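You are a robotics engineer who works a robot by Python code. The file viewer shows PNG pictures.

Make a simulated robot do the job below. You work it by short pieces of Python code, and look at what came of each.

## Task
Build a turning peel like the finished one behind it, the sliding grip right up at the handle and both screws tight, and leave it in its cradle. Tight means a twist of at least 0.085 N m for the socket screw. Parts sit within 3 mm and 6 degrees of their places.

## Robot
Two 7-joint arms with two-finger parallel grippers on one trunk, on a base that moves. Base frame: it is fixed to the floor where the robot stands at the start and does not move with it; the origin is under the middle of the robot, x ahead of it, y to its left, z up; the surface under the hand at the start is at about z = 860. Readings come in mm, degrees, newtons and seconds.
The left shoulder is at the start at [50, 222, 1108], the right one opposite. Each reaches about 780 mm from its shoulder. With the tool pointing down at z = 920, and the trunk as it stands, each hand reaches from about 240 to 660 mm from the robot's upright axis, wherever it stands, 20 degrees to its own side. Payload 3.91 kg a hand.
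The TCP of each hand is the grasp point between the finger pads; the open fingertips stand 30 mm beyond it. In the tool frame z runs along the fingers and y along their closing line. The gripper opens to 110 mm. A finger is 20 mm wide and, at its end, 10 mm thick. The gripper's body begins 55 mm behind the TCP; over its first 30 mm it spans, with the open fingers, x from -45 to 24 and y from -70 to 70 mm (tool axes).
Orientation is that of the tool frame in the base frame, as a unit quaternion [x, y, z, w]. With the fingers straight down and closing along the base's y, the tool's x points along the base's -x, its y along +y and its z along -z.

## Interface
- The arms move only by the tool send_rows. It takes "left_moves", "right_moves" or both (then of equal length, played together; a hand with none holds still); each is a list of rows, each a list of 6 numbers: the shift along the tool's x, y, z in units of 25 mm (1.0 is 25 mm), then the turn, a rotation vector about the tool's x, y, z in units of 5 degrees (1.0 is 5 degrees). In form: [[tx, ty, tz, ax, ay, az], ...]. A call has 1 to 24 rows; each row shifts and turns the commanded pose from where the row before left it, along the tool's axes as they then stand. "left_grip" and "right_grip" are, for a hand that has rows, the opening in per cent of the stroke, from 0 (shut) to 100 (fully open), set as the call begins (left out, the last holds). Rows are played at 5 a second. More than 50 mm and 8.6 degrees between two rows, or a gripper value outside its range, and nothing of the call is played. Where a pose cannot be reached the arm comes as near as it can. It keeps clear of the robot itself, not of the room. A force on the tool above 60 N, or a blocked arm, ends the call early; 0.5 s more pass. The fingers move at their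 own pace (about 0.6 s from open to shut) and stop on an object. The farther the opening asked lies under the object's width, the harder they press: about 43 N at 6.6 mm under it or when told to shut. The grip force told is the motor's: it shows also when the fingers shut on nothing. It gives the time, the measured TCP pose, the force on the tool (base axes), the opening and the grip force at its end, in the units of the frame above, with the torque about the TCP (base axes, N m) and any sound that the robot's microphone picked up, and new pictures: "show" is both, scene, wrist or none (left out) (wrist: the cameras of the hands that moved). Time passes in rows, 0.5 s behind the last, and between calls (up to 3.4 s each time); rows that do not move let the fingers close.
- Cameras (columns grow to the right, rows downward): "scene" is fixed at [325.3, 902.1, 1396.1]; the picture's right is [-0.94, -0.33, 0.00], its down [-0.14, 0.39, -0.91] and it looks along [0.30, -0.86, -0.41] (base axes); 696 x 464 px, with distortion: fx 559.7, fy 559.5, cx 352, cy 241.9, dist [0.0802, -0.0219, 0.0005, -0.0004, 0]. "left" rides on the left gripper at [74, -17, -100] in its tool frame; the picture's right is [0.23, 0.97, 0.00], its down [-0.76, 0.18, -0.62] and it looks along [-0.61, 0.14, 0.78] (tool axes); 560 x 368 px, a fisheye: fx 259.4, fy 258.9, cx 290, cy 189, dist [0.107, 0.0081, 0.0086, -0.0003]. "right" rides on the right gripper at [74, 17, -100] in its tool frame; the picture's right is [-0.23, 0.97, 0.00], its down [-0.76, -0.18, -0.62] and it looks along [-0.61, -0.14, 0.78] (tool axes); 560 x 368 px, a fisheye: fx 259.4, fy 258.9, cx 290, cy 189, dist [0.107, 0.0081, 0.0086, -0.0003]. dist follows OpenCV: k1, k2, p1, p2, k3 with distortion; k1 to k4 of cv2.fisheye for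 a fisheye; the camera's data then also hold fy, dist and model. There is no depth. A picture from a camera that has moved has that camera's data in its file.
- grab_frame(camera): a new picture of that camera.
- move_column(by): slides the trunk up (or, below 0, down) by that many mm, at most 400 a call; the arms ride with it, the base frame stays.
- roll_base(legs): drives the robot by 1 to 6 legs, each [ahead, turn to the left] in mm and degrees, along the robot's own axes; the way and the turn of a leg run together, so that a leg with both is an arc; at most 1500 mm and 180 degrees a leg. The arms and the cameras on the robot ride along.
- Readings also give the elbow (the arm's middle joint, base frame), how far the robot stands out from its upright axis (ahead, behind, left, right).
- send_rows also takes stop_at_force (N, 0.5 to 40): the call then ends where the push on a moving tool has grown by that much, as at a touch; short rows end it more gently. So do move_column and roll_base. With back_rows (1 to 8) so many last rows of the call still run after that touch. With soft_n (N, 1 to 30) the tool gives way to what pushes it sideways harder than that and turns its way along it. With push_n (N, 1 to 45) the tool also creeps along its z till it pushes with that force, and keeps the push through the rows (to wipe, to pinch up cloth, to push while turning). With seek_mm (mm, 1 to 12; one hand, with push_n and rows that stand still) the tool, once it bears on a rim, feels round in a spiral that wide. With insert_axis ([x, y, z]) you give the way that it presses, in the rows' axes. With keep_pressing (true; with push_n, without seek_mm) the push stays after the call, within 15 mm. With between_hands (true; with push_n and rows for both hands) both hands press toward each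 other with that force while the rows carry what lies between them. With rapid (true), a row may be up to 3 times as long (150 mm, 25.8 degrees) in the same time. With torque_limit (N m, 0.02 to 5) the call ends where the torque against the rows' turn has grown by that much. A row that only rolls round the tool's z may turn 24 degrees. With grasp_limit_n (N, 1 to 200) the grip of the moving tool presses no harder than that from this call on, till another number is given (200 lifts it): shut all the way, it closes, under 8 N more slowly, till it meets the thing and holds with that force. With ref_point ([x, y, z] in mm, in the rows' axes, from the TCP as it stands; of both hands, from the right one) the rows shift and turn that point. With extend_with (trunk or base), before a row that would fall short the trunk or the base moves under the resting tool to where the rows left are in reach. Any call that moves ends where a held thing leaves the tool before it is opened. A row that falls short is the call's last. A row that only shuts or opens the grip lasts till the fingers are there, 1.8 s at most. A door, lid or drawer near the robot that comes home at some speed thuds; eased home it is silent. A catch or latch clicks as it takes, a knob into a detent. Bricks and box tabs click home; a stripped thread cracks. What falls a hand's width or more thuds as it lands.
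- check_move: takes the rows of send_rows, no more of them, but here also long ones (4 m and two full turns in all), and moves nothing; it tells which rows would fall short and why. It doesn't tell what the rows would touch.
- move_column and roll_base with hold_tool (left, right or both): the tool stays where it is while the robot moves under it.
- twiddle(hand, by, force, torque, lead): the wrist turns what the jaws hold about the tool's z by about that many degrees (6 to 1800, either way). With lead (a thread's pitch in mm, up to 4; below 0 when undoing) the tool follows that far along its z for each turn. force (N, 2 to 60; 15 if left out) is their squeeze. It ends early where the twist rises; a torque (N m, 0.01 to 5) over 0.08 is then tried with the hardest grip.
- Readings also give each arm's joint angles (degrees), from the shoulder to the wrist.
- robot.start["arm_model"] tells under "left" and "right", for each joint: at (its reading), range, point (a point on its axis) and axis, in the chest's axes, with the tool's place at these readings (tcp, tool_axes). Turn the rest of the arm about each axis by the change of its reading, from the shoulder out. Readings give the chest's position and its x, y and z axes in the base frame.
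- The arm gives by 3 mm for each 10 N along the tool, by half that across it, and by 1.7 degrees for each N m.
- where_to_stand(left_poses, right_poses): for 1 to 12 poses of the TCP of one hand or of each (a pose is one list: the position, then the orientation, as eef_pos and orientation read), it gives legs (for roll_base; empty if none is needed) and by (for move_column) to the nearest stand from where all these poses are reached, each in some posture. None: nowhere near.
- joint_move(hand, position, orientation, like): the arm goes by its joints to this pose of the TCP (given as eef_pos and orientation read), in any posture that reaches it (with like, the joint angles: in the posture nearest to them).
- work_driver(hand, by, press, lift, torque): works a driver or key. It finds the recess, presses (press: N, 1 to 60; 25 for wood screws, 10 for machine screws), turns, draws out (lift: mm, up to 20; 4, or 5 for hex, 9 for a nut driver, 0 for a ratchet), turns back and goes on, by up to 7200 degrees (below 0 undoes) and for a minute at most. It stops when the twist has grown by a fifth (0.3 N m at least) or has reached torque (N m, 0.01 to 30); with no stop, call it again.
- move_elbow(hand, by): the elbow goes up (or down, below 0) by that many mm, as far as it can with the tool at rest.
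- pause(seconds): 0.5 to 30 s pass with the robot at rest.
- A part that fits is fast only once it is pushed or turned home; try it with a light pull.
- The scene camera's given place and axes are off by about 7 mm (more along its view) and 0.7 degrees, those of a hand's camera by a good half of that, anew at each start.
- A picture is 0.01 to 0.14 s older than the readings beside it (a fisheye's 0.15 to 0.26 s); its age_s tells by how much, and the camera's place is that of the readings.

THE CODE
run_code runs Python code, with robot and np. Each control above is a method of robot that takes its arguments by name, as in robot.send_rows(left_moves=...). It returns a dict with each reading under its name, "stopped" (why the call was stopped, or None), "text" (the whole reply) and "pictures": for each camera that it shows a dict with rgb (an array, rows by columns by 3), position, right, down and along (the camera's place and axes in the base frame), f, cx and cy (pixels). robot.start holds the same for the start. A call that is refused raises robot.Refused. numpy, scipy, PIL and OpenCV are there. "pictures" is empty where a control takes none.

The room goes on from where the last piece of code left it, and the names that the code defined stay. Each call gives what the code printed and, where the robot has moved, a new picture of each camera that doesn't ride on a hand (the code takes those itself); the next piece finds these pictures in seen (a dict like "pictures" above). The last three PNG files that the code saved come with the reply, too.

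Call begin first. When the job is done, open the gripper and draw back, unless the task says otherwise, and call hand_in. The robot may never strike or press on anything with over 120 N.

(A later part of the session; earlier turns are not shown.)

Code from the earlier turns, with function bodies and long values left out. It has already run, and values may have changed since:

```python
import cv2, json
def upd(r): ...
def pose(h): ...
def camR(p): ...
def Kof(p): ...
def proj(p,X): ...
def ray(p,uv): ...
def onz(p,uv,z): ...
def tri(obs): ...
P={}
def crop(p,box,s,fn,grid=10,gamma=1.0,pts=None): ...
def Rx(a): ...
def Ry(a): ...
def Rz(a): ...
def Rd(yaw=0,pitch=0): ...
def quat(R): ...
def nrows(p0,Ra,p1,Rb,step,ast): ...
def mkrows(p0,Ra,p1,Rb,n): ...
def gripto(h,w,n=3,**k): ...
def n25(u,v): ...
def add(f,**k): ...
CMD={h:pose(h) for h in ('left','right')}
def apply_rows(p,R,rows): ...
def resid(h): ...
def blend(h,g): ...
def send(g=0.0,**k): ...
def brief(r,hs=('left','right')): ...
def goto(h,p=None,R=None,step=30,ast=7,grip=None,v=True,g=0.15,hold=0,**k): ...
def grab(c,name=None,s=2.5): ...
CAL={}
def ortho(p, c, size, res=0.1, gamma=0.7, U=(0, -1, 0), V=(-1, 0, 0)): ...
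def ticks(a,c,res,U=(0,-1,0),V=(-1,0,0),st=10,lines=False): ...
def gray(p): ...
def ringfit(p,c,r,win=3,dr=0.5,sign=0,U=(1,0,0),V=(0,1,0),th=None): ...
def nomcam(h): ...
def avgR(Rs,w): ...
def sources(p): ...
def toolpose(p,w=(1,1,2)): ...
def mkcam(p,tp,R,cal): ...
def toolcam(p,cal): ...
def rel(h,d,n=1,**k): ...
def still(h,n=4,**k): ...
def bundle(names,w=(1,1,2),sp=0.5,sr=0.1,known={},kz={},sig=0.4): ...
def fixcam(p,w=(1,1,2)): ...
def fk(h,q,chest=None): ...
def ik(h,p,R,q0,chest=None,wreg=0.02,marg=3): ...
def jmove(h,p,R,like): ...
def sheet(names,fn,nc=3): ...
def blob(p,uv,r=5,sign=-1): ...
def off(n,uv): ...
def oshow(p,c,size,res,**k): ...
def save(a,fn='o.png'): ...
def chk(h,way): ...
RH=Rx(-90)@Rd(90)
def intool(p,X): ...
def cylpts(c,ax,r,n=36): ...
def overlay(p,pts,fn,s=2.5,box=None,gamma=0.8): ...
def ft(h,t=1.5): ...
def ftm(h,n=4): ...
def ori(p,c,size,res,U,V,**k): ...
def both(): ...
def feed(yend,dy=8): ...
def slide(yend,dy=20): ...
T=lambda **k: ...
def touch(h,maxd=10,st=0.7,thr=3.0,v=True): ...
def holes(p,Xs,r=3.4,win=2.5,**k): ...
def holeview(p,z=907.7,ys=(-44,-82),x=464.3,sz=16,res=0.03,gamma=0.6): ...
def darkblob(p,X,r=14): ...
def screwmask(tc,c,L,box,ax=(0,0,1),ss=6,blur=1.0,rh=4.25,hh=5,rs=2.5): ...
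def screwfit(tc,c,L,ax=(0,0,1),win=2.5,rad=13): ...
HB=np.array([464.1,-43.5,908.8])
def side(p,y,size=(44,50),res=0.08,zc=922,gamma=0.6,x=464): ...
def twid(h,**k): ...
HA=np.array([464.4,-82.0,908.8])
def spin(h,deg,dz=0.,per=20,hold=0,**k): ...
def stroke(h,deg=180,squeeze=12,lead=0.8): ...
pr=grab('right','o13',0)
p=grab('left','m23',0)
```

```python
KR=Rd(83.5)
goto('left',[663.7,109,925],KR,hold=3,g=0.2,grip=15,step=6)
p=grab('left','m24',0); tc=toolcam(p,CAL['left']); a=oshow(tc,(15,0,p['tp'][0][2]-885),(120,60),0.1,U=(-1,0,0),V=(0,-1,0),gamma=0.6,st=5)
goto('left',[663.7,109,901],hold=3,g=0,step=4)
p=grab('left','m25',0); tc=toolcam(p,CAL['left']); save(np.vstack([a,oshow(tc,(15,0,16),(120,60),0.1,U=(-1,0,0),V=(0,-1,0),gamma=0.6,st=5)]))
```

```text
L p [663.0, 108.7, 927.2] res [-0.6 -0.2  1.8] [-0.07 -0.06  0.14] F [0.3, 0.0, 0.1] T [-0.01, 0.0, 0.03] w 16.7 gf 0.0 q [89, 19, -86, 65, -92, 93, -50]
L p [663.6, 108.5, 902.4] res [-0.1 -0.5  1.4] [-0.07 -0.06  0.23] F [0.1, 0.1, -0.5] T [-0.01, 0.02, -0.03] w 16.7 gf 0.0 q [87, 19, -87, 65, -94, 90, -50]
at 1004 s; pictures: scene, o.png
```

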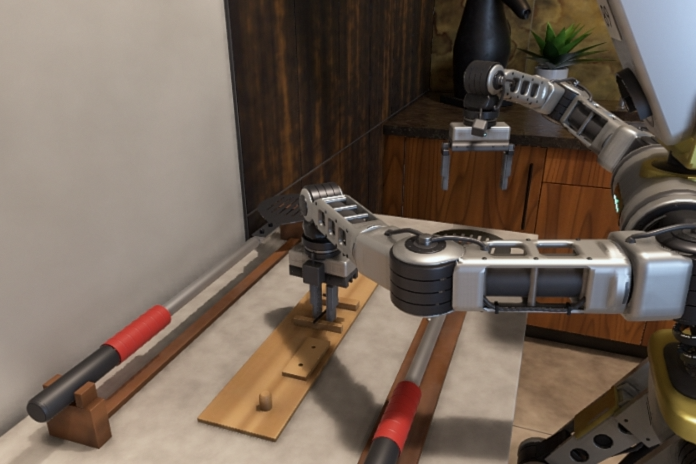

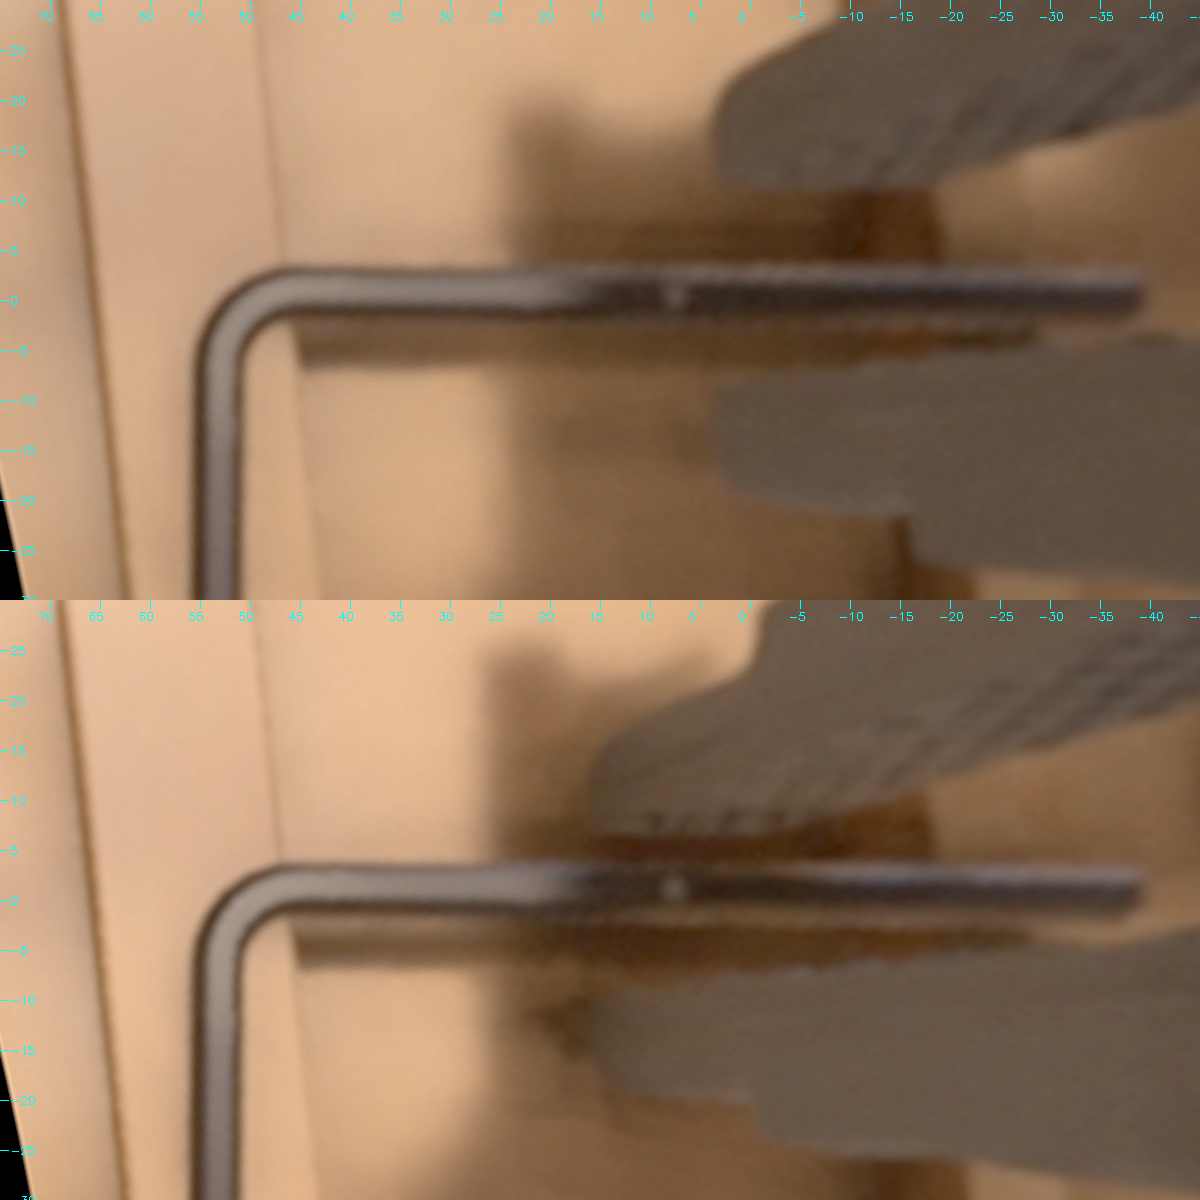

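```python
goto('left',CMD['left'][0]+KR[:,1]*0.9,hold=3,g=0)
KPICK=CMD['left']
gripto('left',9,3); gripto('left',0,5)
p=grab('left','m26',0); tc=toolcam(p,CAL['left']); a=oshow(tc,(15,-10,16),(120,60),0.1,U=(-1,0,0),V=(0,-1,0),gamma=0.6,st=5)
goto('left',CMD['left'][0]+[0,0,60],hold=3,g=0.1,step=6)
p=grab('left','m27',0); tc=toolcam(p,CAL['left']); save(np.vstack([a,oshow(tc,(15,-10,16),(120,60),0.1,U=(-1,0,0),V=(0,-1,0),gamma=0.6,st=5)]))
```

```text
L p [662.9, 109.4, 901.2] res [0.1 0.3 0.2] [-0.07 -0.06  0.23] F [-0.5, 1.2, 0.9] T [-0.01, 0.02, 0.02] w 16.7 gf 0.1 q [87, 20, -87, 66, -94, 90, -50]
L p [662.9, 109.4, 901.2] res [0.1 0.3 0.2] [-0.07 -0.06  0.23] F [0.6, 0.2, -0.3] T [0.02, 0.01, -0.03] w 9.4 gf 0.0 q [87, 20, -87, 66, -94, 90, -50]
L p [662.9, 109.4, 901.2] res [0.1 0.3 0.2] [-0.07 -0.06  0.23] F [-0.3, -1.6, -0.1] T [0.0, 0.02, -0.03] w 4.7 gf 43.0 q [87, 20, -87, 66, -94, 90, -50]
L p [663.3, 110.2, 961.4] res [0.4 1.  0.4] [-0.06 -0.05  0.2 ] F [-0.6, 0.6, 0.2] T [0.0, 0.01, 0.0] w 4.7 gf 43.1 q [92, 19, -85, 64, -91, 96, -51]
at 1010 s; pictures: scene, o.png
```

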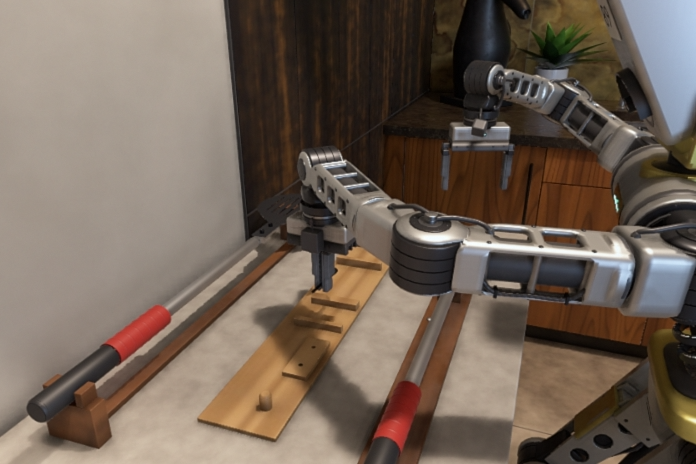

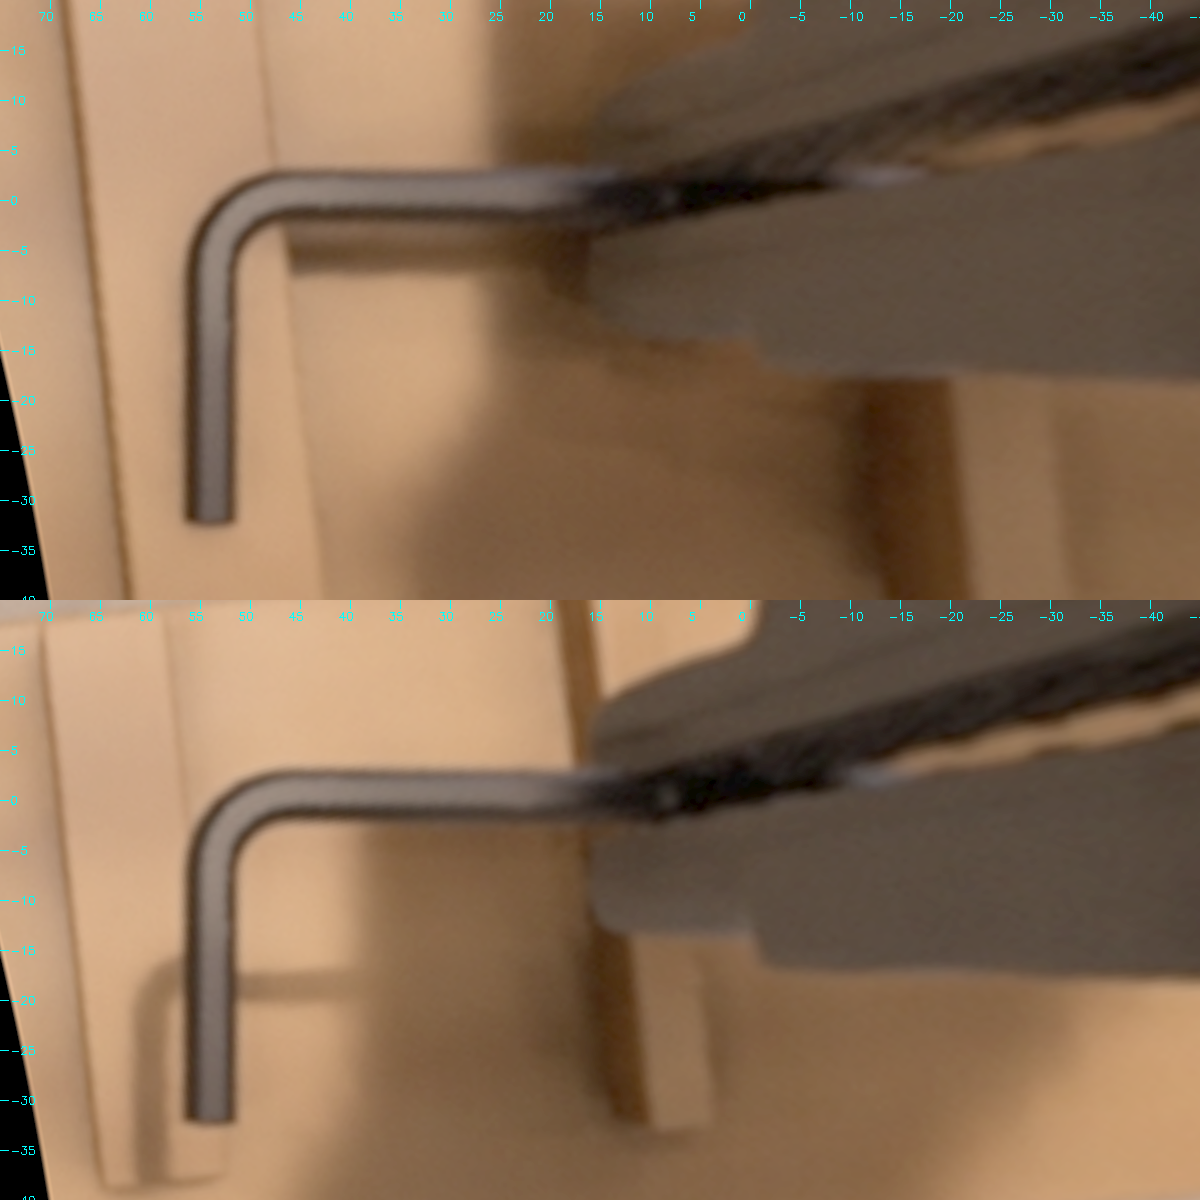

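```python
goto('left',[580,130,1020],Rx(-30)@Rd(90)); goto('left',[510,50,1015],RH,hold=3,g=0.3)
goto('right',[480,-80,1140],Rd(-20),grip=20); goto('right',[509.6,34,1118],Rd(0),hold=3,g=0.3,step=15)
pr=grab('right','q0'); pl=grab('left','q1')
```

```text
L p [579.1, 129.9, 1022.7] res [-0.8 -0.1  2.3] [ 0.15 -0.15 -0.03] F [-0.3, 0.0, -0.7] T [0.01, 0.01, 0.03] w 4.7 gf 43.2 q [85, 45, -69, 95, -73, 85, -38]
L p [510.5, 50.4, 1017.0] res [0.3 0.3 1.4] [-0.04 -0.12  0.04] F [0.1, -0.1, 0.2] T [0.0, -0.03, -0.02] w 4.7 gf 42.9 q [42, 50, -47, 112, -40, 43, -72]
R p [481.7, -80.5, 1140.3] res [ 1.4 -0.4  0.3] [-0.05  0.3   0.07] F [-0.7, -0.3, -0.6] T [0.03, 0.01, -0.02] w 21.8 gf 0.0 q [120, 27, -84, 97, -60, 105, -85]
R p [510.9, 34.8, 1116.1] res [ 0.9  0.6 -1.3] [-0.    0.16 -0.08] F [0.2, -0.1, 0.3] T [-0.01, -0.03, -0.02] w 21.8 gf 0.1 q [116, 6, -85, 78, -66, 102, -104]
at 1018 s; pictures: scene, q0.png, q1.png
```

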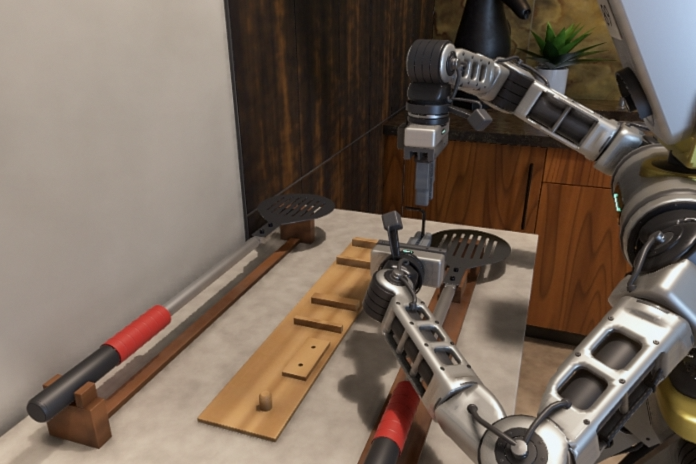

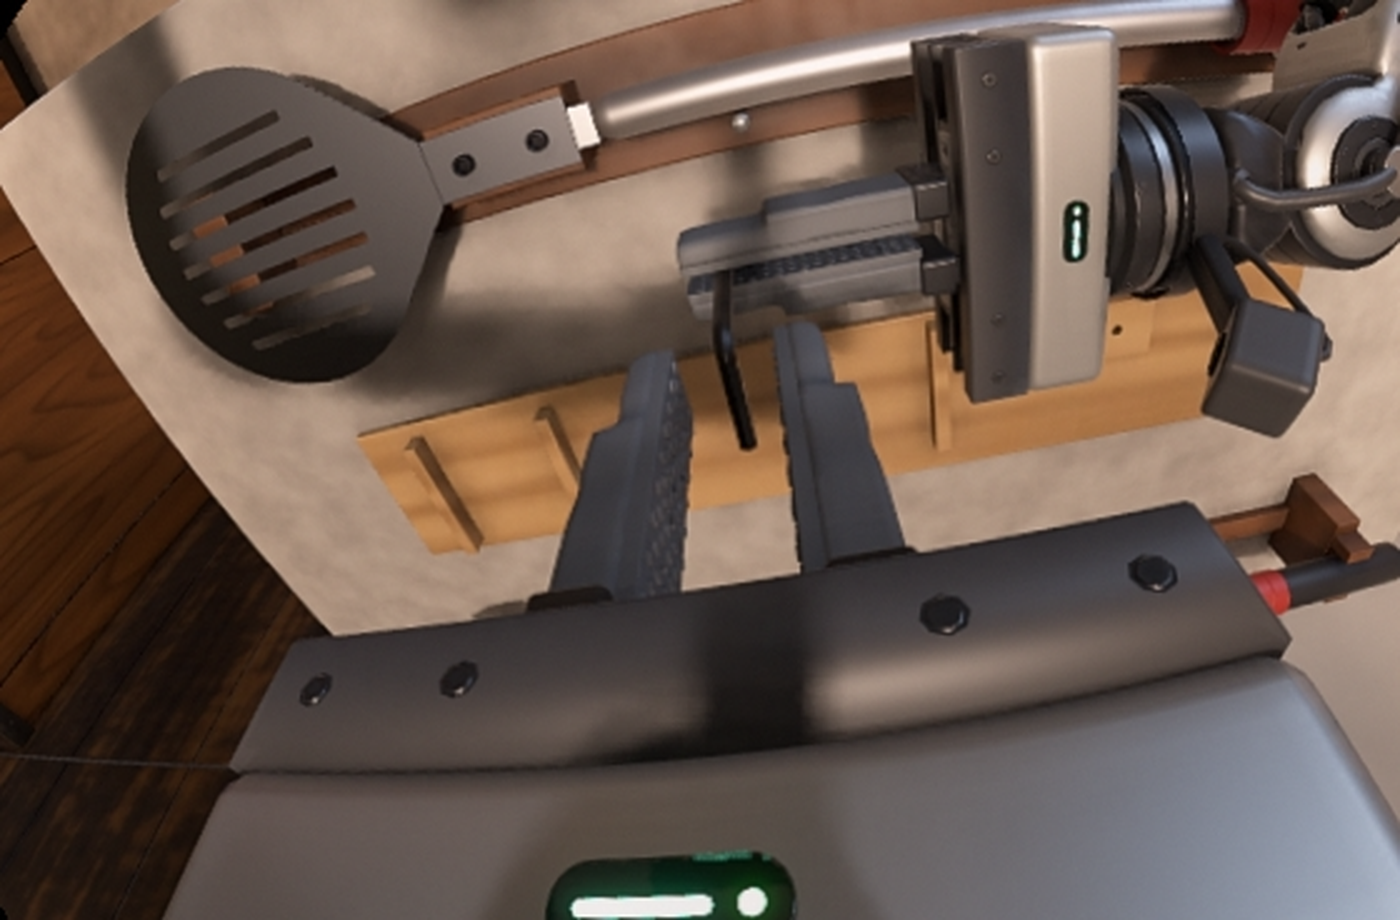

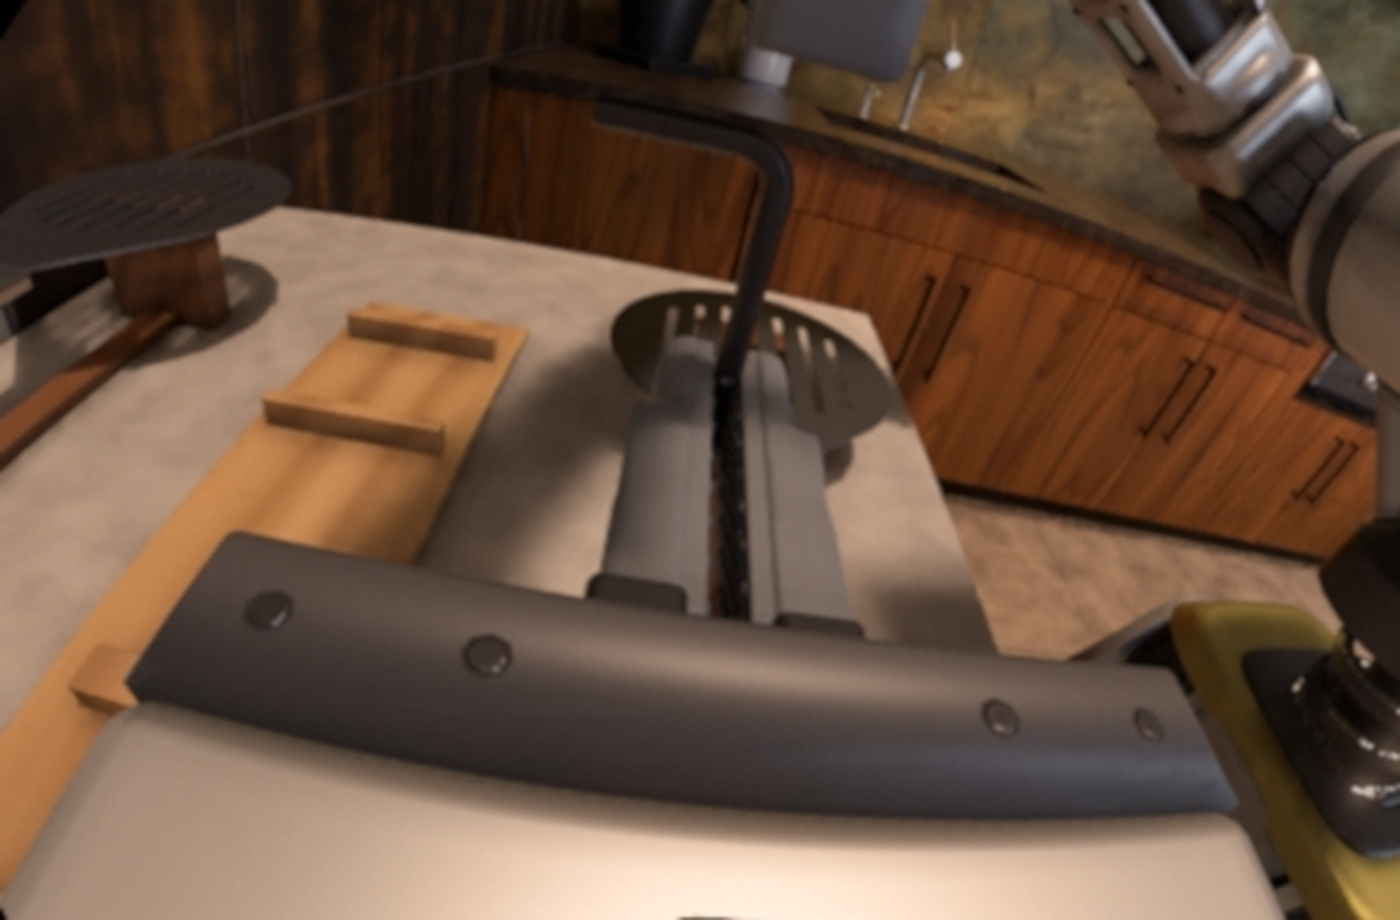

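```python
goto('right',[509.6,34,1065.5],hold=3,g=0,step=8)
def keypts(c,dl,ds,L=92.5,S=32.5):
    c=np.array(c,float); return np.array([c+np.array(dl)*t for t in np.arange(0,L+.1,L/20)]+[c+np.array(ds)*t for t in np.arange(0,S+.1,S/8)])
def hv():
    pr=grab('right','q2',0); pl=grab('left','q3',0)
    a=overlay(toolcam(pr,CAL['right']),keypts((0,0,-4),(0,0,1),(-1,0,0)),None,5,(230,90,350,250),0.6)
    tc=toolcam(pl,CAL['left']); b=oshow(tc,(35,0,16),(60,80),0.1,U=(0,1,0),V=(-1,0,0),gamma=0.5,st=5)
    save(np.hstack([a,b]))
hv()
```

```text
R p [510.4, 33.3, 1066.9] res [ 0.8 -0.7  1.4] [ 0.11  0.16 -0.08] F [0.4, -0.1, 0.2] T [-0.01, -0.02, -0.02] w 21.8 gf 0.0 q [111, 8, -87, 85, -70, 97, -101]
at 1020 s; pictures: scene, o.png
```

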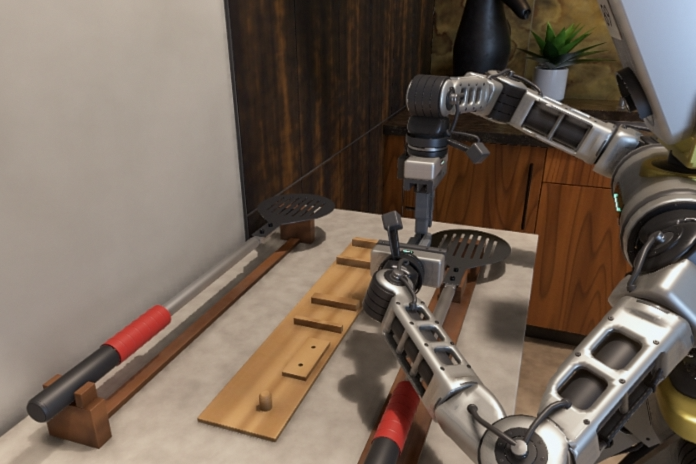

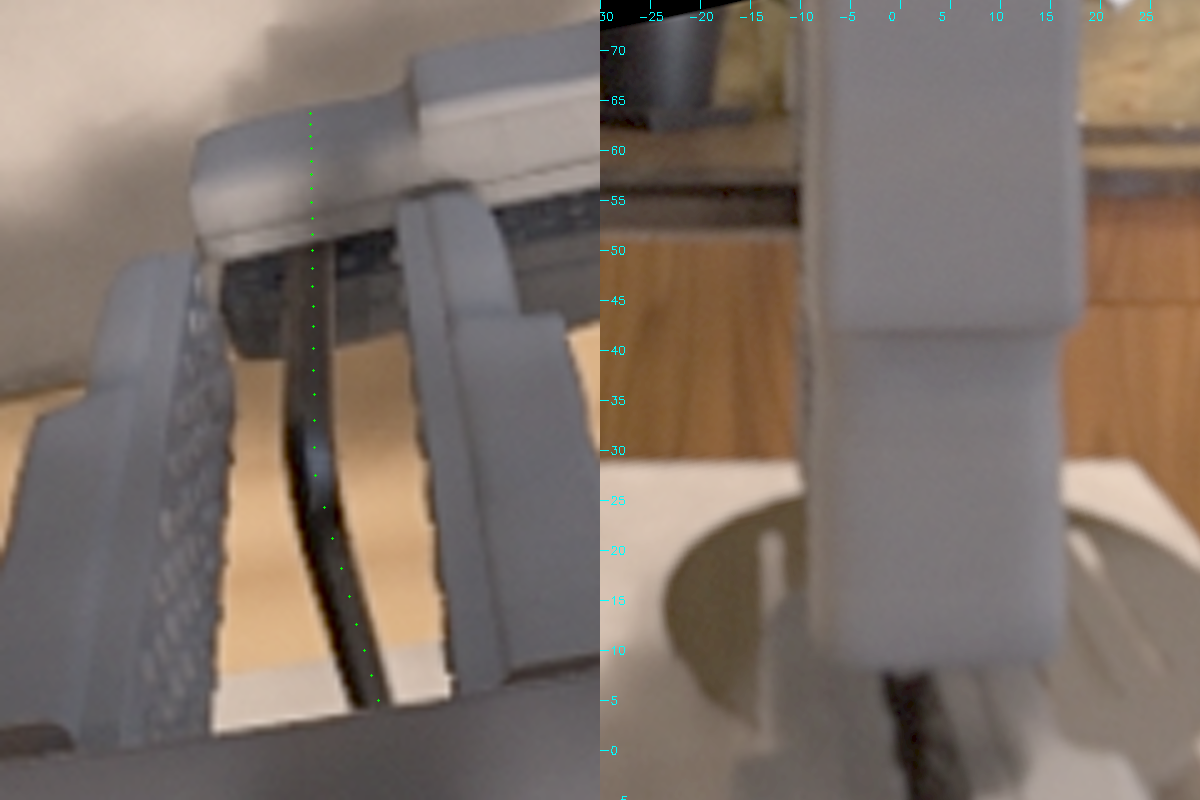

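```python
goto('right',CMD['right'][0]+[0,-0.5,0],hold=3,g=0)
gripto('right',9,3,grasp_limit_n=200); r=gripto('right',0,5); brief(r,('left',))
assert 3<r['right_grip_width']<6.5
gripto('left',25,4)
KL=CMD['left']; KRr=CMD['right']
goto('left',CMD['left'][0]+[0,40,0],hold=3,g=0,step=8); gripto('left',60,3)
pr=grab('right','q4',0); pl=grab('left','q5',0)
a=overlay(toolcam(pr,CAL['right']),keypts((0,0,-4),(0,0,1),(-1,0,0)),None,5,(230,70,350,230),0.6)
b=oshow(pl,(509.6,33.5,1020),(80,100),0.125,U=(1,0,0),V=(0,0,-1),gamma=0.5,st=5); save(np.hstack([a,b])); print(CMD['right'][0])
```

```text
R p [510.4, 33.2, 1067.1] res [ 0.8 -0.3  1.6] [ 0.11  0.16 -0.08] F [-0.3, -0.1, 0.7] T [-0.03, 0.02, 0.0] w 21.8 gf 0.0 q [111, 8, -87, 85, -70, 97, -101]
R p [510.4, 33.2, 1067.1] res [ 0.8 -0.3  1.6] [ 0.11  0.16 -0.08] F [0.5, -0.5, 0.4] T [0.0, 0.0, 0.02] w 9.0 gf 0.1 q [111, 8, -87, 85, -70, 97, -101]
R p [510.4, 33.2, 1067.1] res [ 0.8 -0.3  1.6] [-0.11  0.16 -0.08] F [0.0, 0.2, 0.3] T [-0.09, -0.01, -0.01] w 4.3 gf 43.2 q [111, 8, -87, 85, -70, 97, -101]
L p [510.5, 50.5, 1016.9] res [0.3 0.4 1.3] [ 0.13 -0.06 -0.02] F [-0.3, -0.8, 0.0] T [0.12, 0.02, -0.03] w 4.7 gf 42.3 q [42, 50, -47, 112, -40, 44, -72]
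L p [510.5, 50.5, 1016.8] res [0.3 0.4 1.2] [ 0.25 -0.06 -0.13] F [1.0, -0.8, 0.1] T [-0.02, -0.03, 0.0] w 25.6 gf 0.0 q [42, 50, -47, 112, -40, 44, -72]
L p [510.2, 89.6, 1014.6] res [ 0.  -0.5 -1. ] [ 0.13 -0.06 -0.02] F [-0.5, 0.5, 0.1] T [-0.04, 0.0, 0.02] w 25.6 gf 0.0 q [38, 54, -42, 111, -35, 49, -76]
L p [510.2, 89.6, 1014.6] res [ 0.  -0.5 -1. ] [ 0.25 -0.06  0.1 ] F [0.5, -0.6, 0.7] T [-0.02, -0.02, 0.01] w 60.2 gf 0.2 q [38, 54, -42, 111, -35, 49, -76]
[ 509.6   33.5 1065.5]
at 1027 s; pictures: scene, o.png
```

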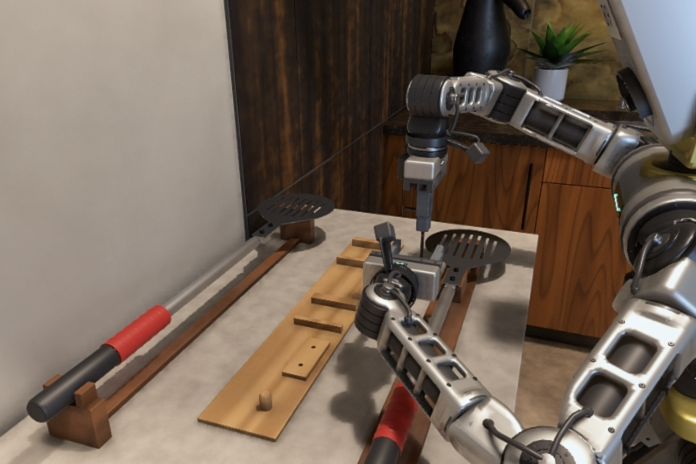

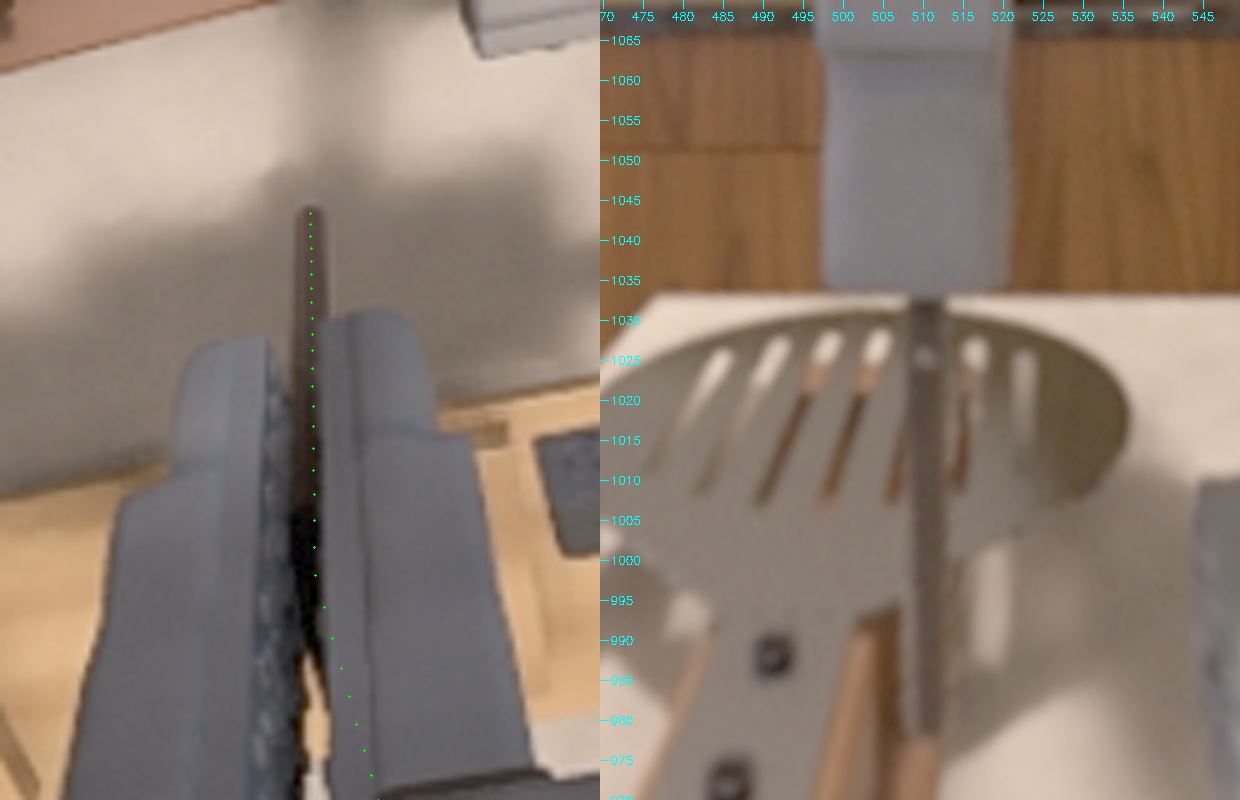

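```python
goto('left',[490,150,1030],step=15,grip=100)
KT=88.5
for i,(p,R) in enumerate([([464.5,-62,1020],Rd(0)),([464.5,-62,1020],Rd(-180)),([448,-112,1020],Rd(-90))]):
    if i==1: goto('right',p,Rd(-90),v=False)
    goto('right',p,R,hold=3,g=0.2); grab('right','q%d'%(6+i),0)
save(np.vstack([oshow(P['q%d'%i],(464.5,-62,914.5),(70,24),0.055,st=5,gamma=0.5) for i in (6,7,8)]))
```

```text
L p [489.0, 150.0, 1030.8] res [-0.9  0.   0.7] [-0.13 -0.3   0.13] F [0.2, -0.7, -0.6] T [0.0, -0.01, 0.0] w 109.8 gf 0.0 q [30, 65, -33, 113, -25, 55, -81]
R p [464.4, -64.0, 1021.3] res [-0.1 -1.6  1. ] [ 0.09  0.28 -0.09] F [-0.7, -0.1, -0.6] T [-0.01, -0.01, 0.03] w 4.3 gf 43.2 q [109, 29, -90, 113, -71, 92, -96]
R p [465.8, -61.8, 1018.9] res [ 1.   0.2 -0.9] [ 0.18 -0.   -0.  ] F [-0.9, 0.1, -0.7] T [-0.02, -0.05, 0.01] w 4.3 gf 43.4 q [128, 25, -111, 112, -59, 76, 76]
R p [449.3, -111.0, 1022.0] res [1.  0.8 1.6] [-0.06 -0.19  0.13] F [0.5, 0.2, 0.7] T [0.02, 0.02, 0.0] w 4.3 gf 43.0 q [119, 38, -100, 121, -67, 86, -11]
at 1040 s; pictures: scene, o.png
```

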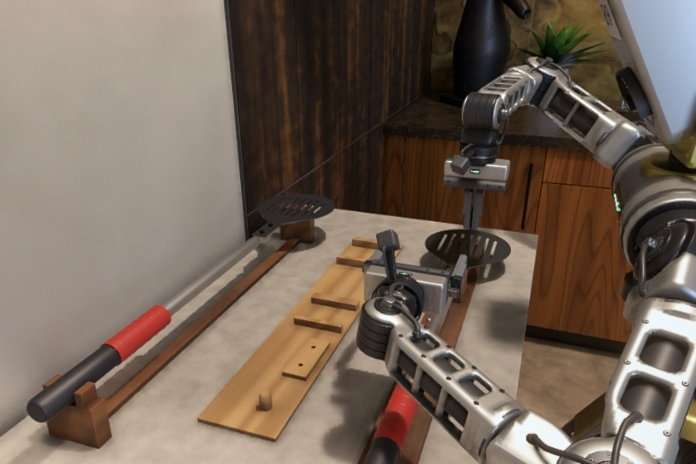

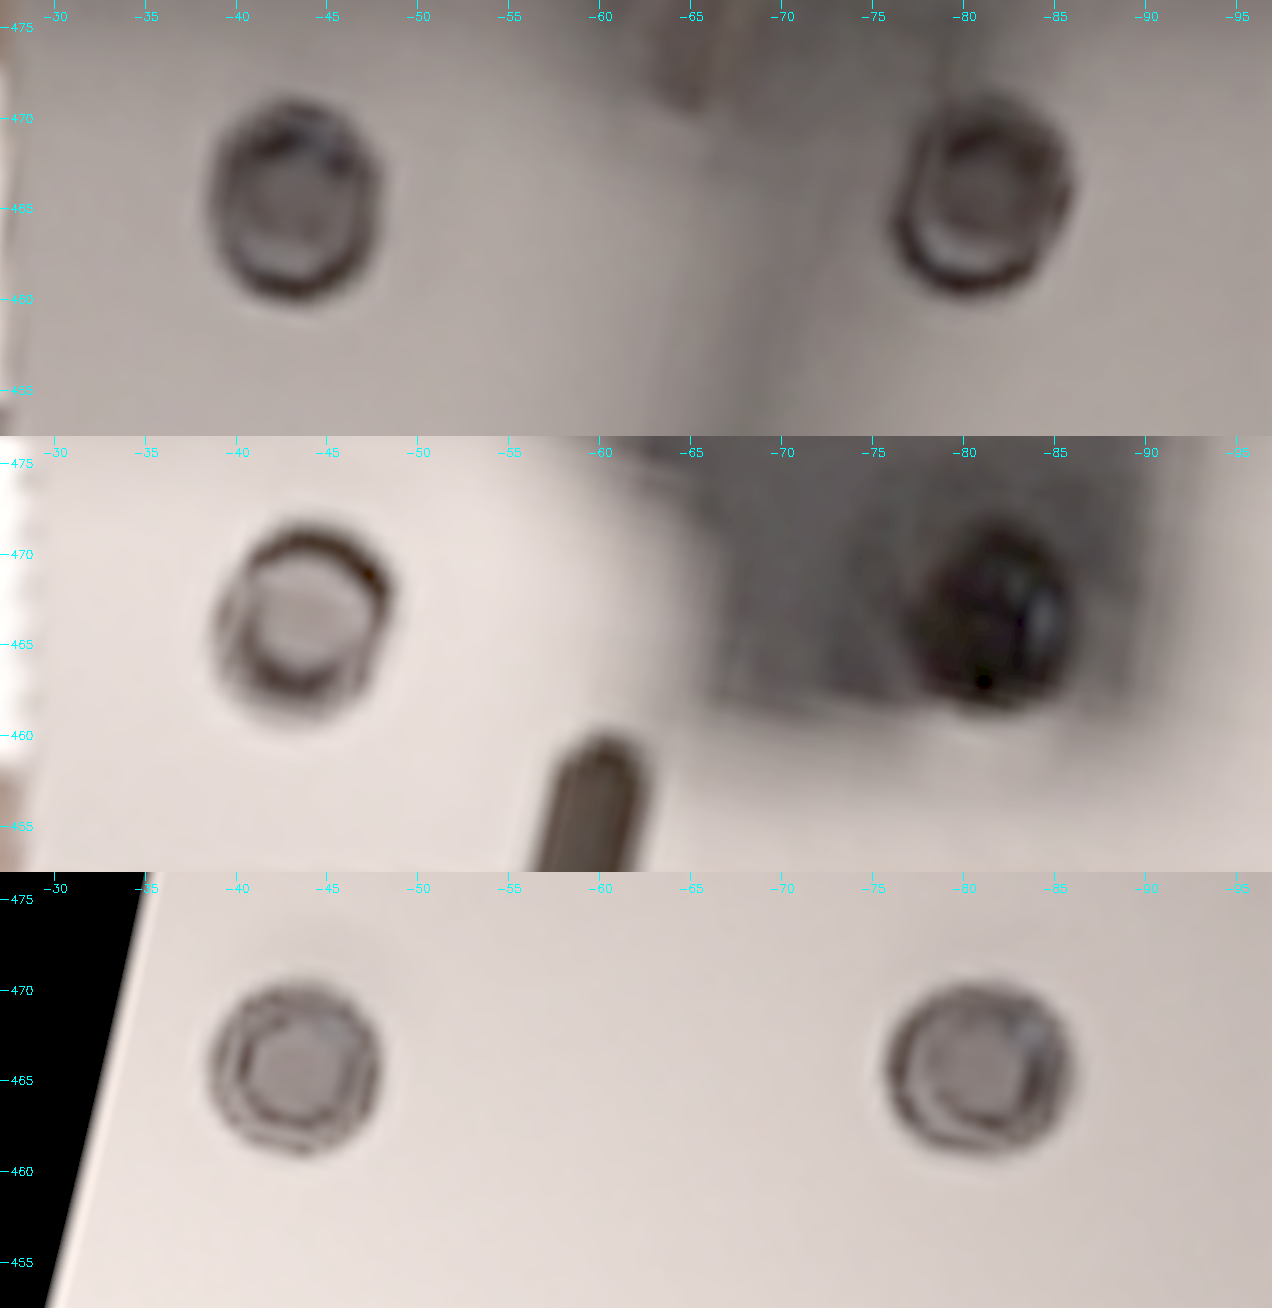

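```python
goto('right',[465.8,-62,1012],Rd(-180),hold=3,g=0.2); goto('right',[465.8,-62,1001],hold=3,g=0.1,step=3)
zk=touch('right',st=0.5,thr=3)
goto('right',[465.8,-62,zk+10],step=3,g=0); goto('right',[465.8,-43.3,zk+10],step=6,g=0,hold=3); goto('right',[465.8,-43.3,zk+8],step=1,g=0,hold=3)
def tipview(p,c,z=914.5): 
    a=oshow(p,(c[0],c[1],z),(22,22),0.04,st=2,gamma=0.5); tp,R=p['tp']; t=tp+R@[0,0,KT]
    u=int(-(t[1]-c[1])/0.04+275); v=int(-(t[0]-c[0])/0.04+275); cv2.drawMarker(a,(u,v),(0,255,0),cv2.MARKER_CROSS,15,1); cv2.circle(a,(u,v),int(4.7/0.04),(0,255,0),1); return a
p=grab('right','q9',0); save(tipview(p,(465.8,-43.3))); print(p['tp'][0])
```

```text
R p [466.8, -60.7, 1012.9] res [0.8 1.  0.7] [-0.09  0.    0.  ] F [-0.5, 0.8, -0.2] T [0.0, 0.02, -0.02] w 4.3 gf 43.0 q [127, 24, -112, 112, -60, 75, 77]
R p [466.6, -61.0, 1000.7] res [ 0.7  0.9 -0.3] [-0.08  0.    0.  ] F [0.0, 0.0, -0.1] T [0.01, -0.02, 0.02] w 4.3 gf 42.6 q [126, 25, -112, 113, -62, 73, 78]
[(np.float64(998.0), 998.3, np.float64(-1.2)), (np.float64(997.5), 997.2, np.float64(-0.8)), (np.float64(997.0), 997.6, np.float64(-0.5)), (np.float64(996.5), 997.4, np.float64(-0.2)), (np.float64(996.0), 997.4, np.float64(2.0)), (np.float64(995.5), 997.3, np.float64(4.4))] contact at cmd z 996.85
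R p [464.8, -64.1, 1007.4] res [-1.  -2.1  0.6] [-0.08  0.    0.11] F [-0.9, 0.3, -0.7] T [0.03, -0.03, 0.03] w 4.3 gf 42.9 q [126, 25, -112, 113, -61, 74, 77]
R p [463.6, -44.0, 1006.9] res [-2.2 -0.7  0.1] [-0.08  0.    0.11] F [-0.9, 0.5, 0.2] T [-0.01, 0.0, -0.02] w 4.3 gf 43.4 q [126, 22, -111, 111, -61, 74, 79]
R p [465.8, -43.4, 1005.0] res [ 0.  -0.1  0.2] [-0.08  0.    0.11] F [0.0, 0.4, -0.2] T [0.04, 0.01, -0.03] w 4.3 gf 43.4 q [125, 21, -111, 111, -61, 74, 79]
[ 466.2   -43.38 1005.27]
at 1064 s; pictures: scene, o.png
```

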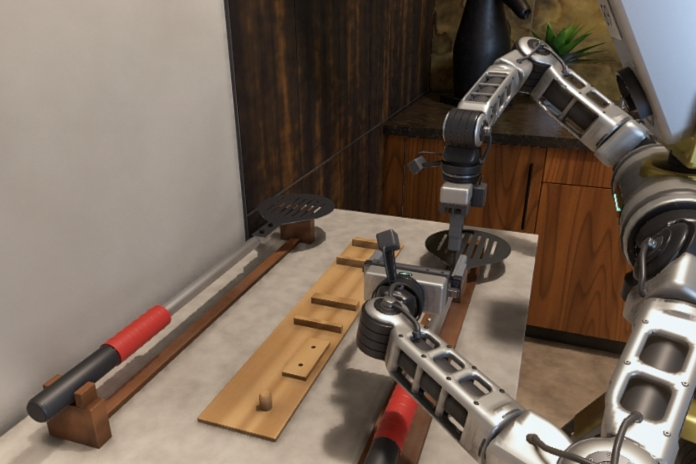

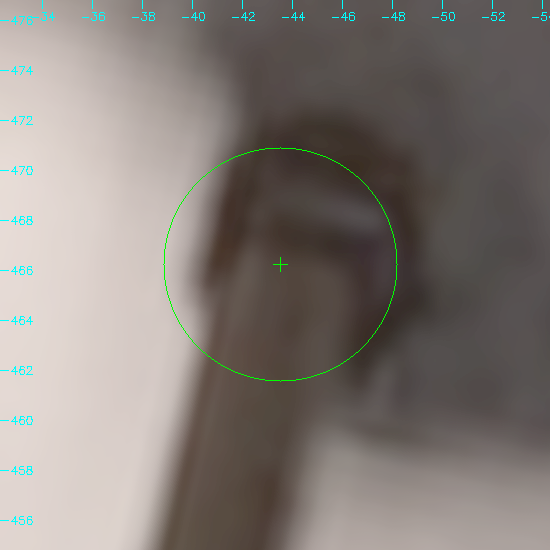

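```python
goto('right',[465.8,-43.8,zk+10],g=0,v=False); goto('right',R=Rd(-90),g=0,v=False); goto('right',R=Rd(0),g=0,hold=2); goto('right',[465.8,-43.8,zk+8],step=1,g=0,hold=3)
p=grab('right','q10',0); save(tipview(p,(465.8,-43.3))); print(p['tp'][0])
```

```text
R p [466.0, -45.5, 1005.7] res [ 0.2 -1.7 -1.1] [ 0.23 -0.11  0.23] F [0.8, 0.0, -0.5] T [-0.02, -0.04, 0.02] w 4.3 gf 42.9 q [107, 25, -92, 111, -73, 90, -94]
R p [465.1, -45.6, 1005.2] res [-0.7 -1.8  0.4] [ 0.11 -0.34  0.  ] F [0.9, 0.3, 0.2] T [-0.01, -0.01, 0.01] w 4.3 gf 42.6 q [107, 25, -92, 112, -74, 89, -94]
[ 465.9   -44.5  1005.51]
at 1072 s; pictures: scene, o.png
```

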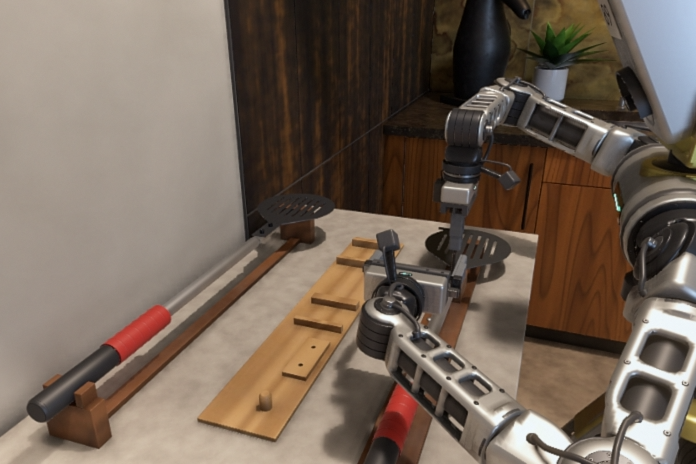

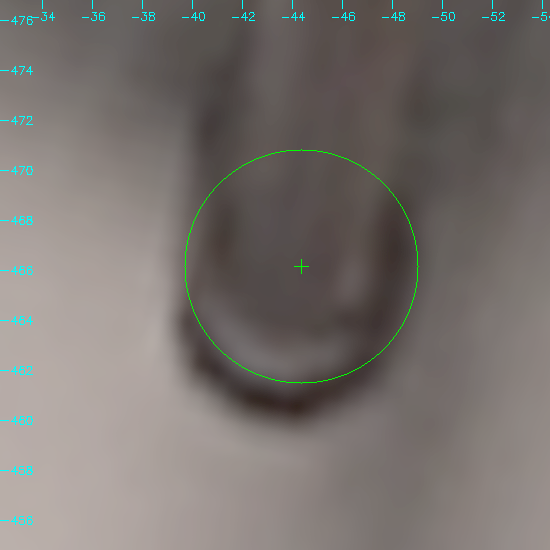

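```python
goto('right',CMD['right'][0]+[0.2,0.2,0],g=0,hold=2,v=False)
bR=ftm('right',10); print(bR)
def down(thr=4,zmin=None,st=0.6):
    while CMD['right'][0][2]-zk>(zmin or 1.0):
        r=goto('right',CMD['right'][0]+[0,0,-st],hold=4,g=0,v=False); f=np.r_[r['right_force'],r['right_ft_torque']]-bR; print((CMD['right'][0][2]-zk).round(1),r['right_eef_pos'],f)
        if f[2]>thr or np.abs(f[:2]).max()>5: break
down()
p=grab('right','q11',0); save(tipview(p,(465.8,-43.3)))
```

```text
[ 0.07  0.12 -0.18 -0.    0.   -0.01]
7.4 [466.4, -45.5, 1004.7] [ 0.63  0.28 -0.02  0.01 -0.01  0.03]
6.8 [465.5, -44.3, 1005.0] [ 0.43 -0.02  0.58 -0.02 -0.03  0.02]
6.2 [464.8, -44.1, 1002.7] [-0.47 -0.42  0.88  0.01 -0.    0.02]
5.6 [465.4, -44.5, 1002.2] [ 0.03 -0.62  0.98  0.   -0.01 -0.  ]
5.0 [465.4, -44.5, 1002.2] [-0.27 -0.42  0.98  0.03 -0.01 -0.  ]
4.4 [465.0, -44.0, 1002.1] [ 0.33 -0.52  4.38 -0.02 -0.09 -0.02]
at 1085 s; pictures: scene, o.png
```

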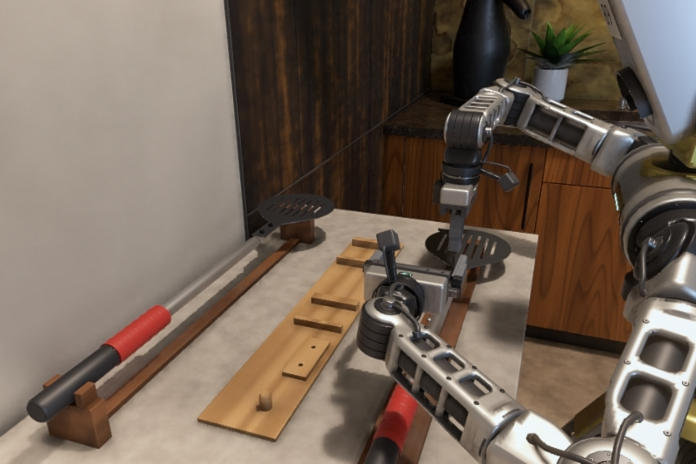

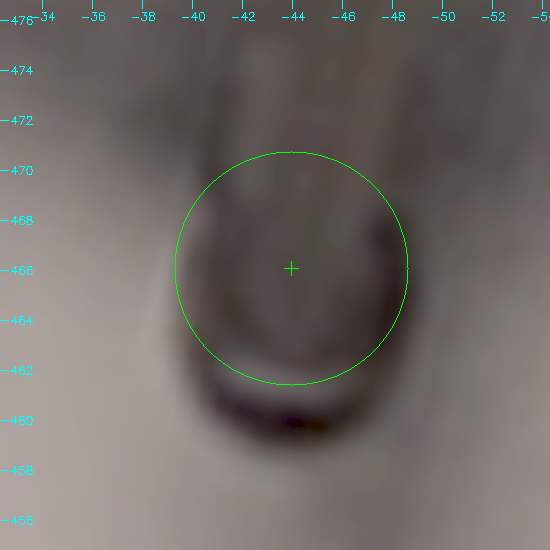

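```python
def yawof(h): R=CMD[h][1]; return np.degrees(np.arctan2(-R[1,0],-R[0,0]))
def seekhex(maxdeg=70,dd=6,drop=1.8):
    for i in range(int(maxdeg/abs(dd))):
        r=spin('right',dd,per=3,hold=3); f=np.r_[r['right_force'],r['right_ft_torque']]-bR; print(round(yawof('right')),r['right_eef_pos'],f)
        if f[2]<drop or abs(f[5])>0.08: return True
seekhex()
```

```text
-6 [464.5, -42.9, 1002.7] [ 0.43 -0.72  4.68  0.01 -0.02 -0.01]
-12 [464.9, -42.4, 1002.8] [-0.47 -0.52  3.38  0.    0.04  0.02]
-18 [465.7, -43.0, 1002.4] [ 0.73  0.68  2.68  0.01 -0.03  0.01]
-24 [466.5, -44.2, 1003.0] [-0.17 -0.42  3.08 -0.01 -0.02 -0.  ]
-30 [467.0, -44.2, 1003.0] [ 0.33 -0.42  2.28  0.01 -0.03  0.02]
-36 [466.5, -44.3, 1002.5] [-0.17 -0.52  3.58  0.03 -0.05  0.05]
-42 [466.7, -44.6, 1002.5] [-0.37 -0.82  2.38 -0.01 -0.02 -0.03]
-48 [466.6, -44.3, 1002.4] [-0.17 -0.22  5.78 -0.06 -0.   -0.  ]
-54 [466.0, -44.3, 1002.4] [-0.17  0.08  4.38  0.03  0.02  0.01]
-60 [466.2, -44.8, 1002.5] [ 0.23  0.28  3.38  0.   -0.    0.01]
-66 [466.6, -44.6, 1002.4] [-0.57 -1.32  5.28 -0.01  0.03  0.02]
at 1097 s; pictures: scene
```

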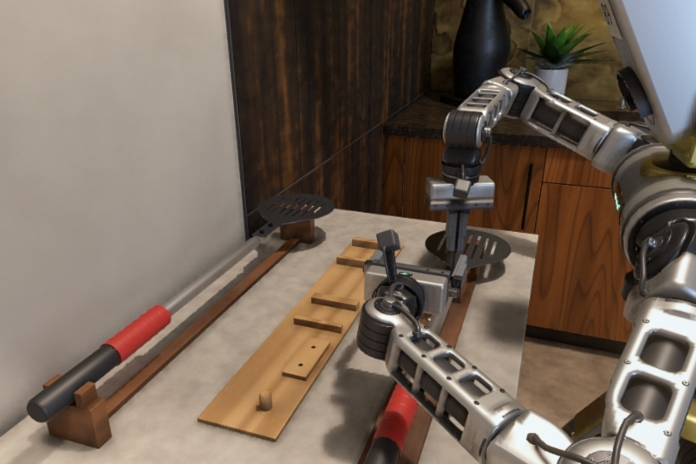

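```python
goto('right',CMD['right'][0]+[0,0,-1.3],g=0,hold=3)
seekhex(120,8,drop=3.0)
p=grab('right','q12',0); pl=grab('left','q13',0); save(np.hstack([tipview(p,(465.8,-43.3)),oshow(pl,(465.8,-43.5,918),(33,33),0.06,U=(-1,0,0),V=(0,0,-1),st=5,gamma=0.5)]))
```

```text
R p [466.7, -44.5, 1002.4] res [ 0.7 -0.9  2.5] [-0.16 -0.03  0.08] F [-0.6, -0.4, 7.7] T [-0.05, 0.08, 0.02] w 4.3 gf 43.5 q [112, 24, -97, 111, -71, 85, -30]
-74 [466.5, -44.1, 1002.4] [ 0.33 -0.62  6.88 -0.01 -0.    0.03]
-82 [466.1, -43.9, 1002.4] [ 0.13 -0.32  4.88  0.02 -0.02  0.01]
-90 [466.5, -44.5, 1002.5] [ 0.13 -0.52  6.98 -0.04 -0.01 -0.01]
-98 [465.4, -43.1, 1001.0] [-1.07 -0.12  7.48  0.03  0.12  0.01]
-106 [464.8, -42.9, 1002.2] [-0.17 -0.72  7.78 -0.06  0.02  0.02]
-114 [465.2, -43.1, 1002.1] [-0.07  1.08  5.48  0.1  -0.    0.02]
-122 [465.3, -43.4, 1002.0] [-0.67  0.68  5.38  0.13  0.08 -0.01]
-130 [465.2, -43.8, 999.7] [-0.57  1.18 -0.32  0.08  0.03 -0.01]
at 1108 s; pictures: scene, o.png
```

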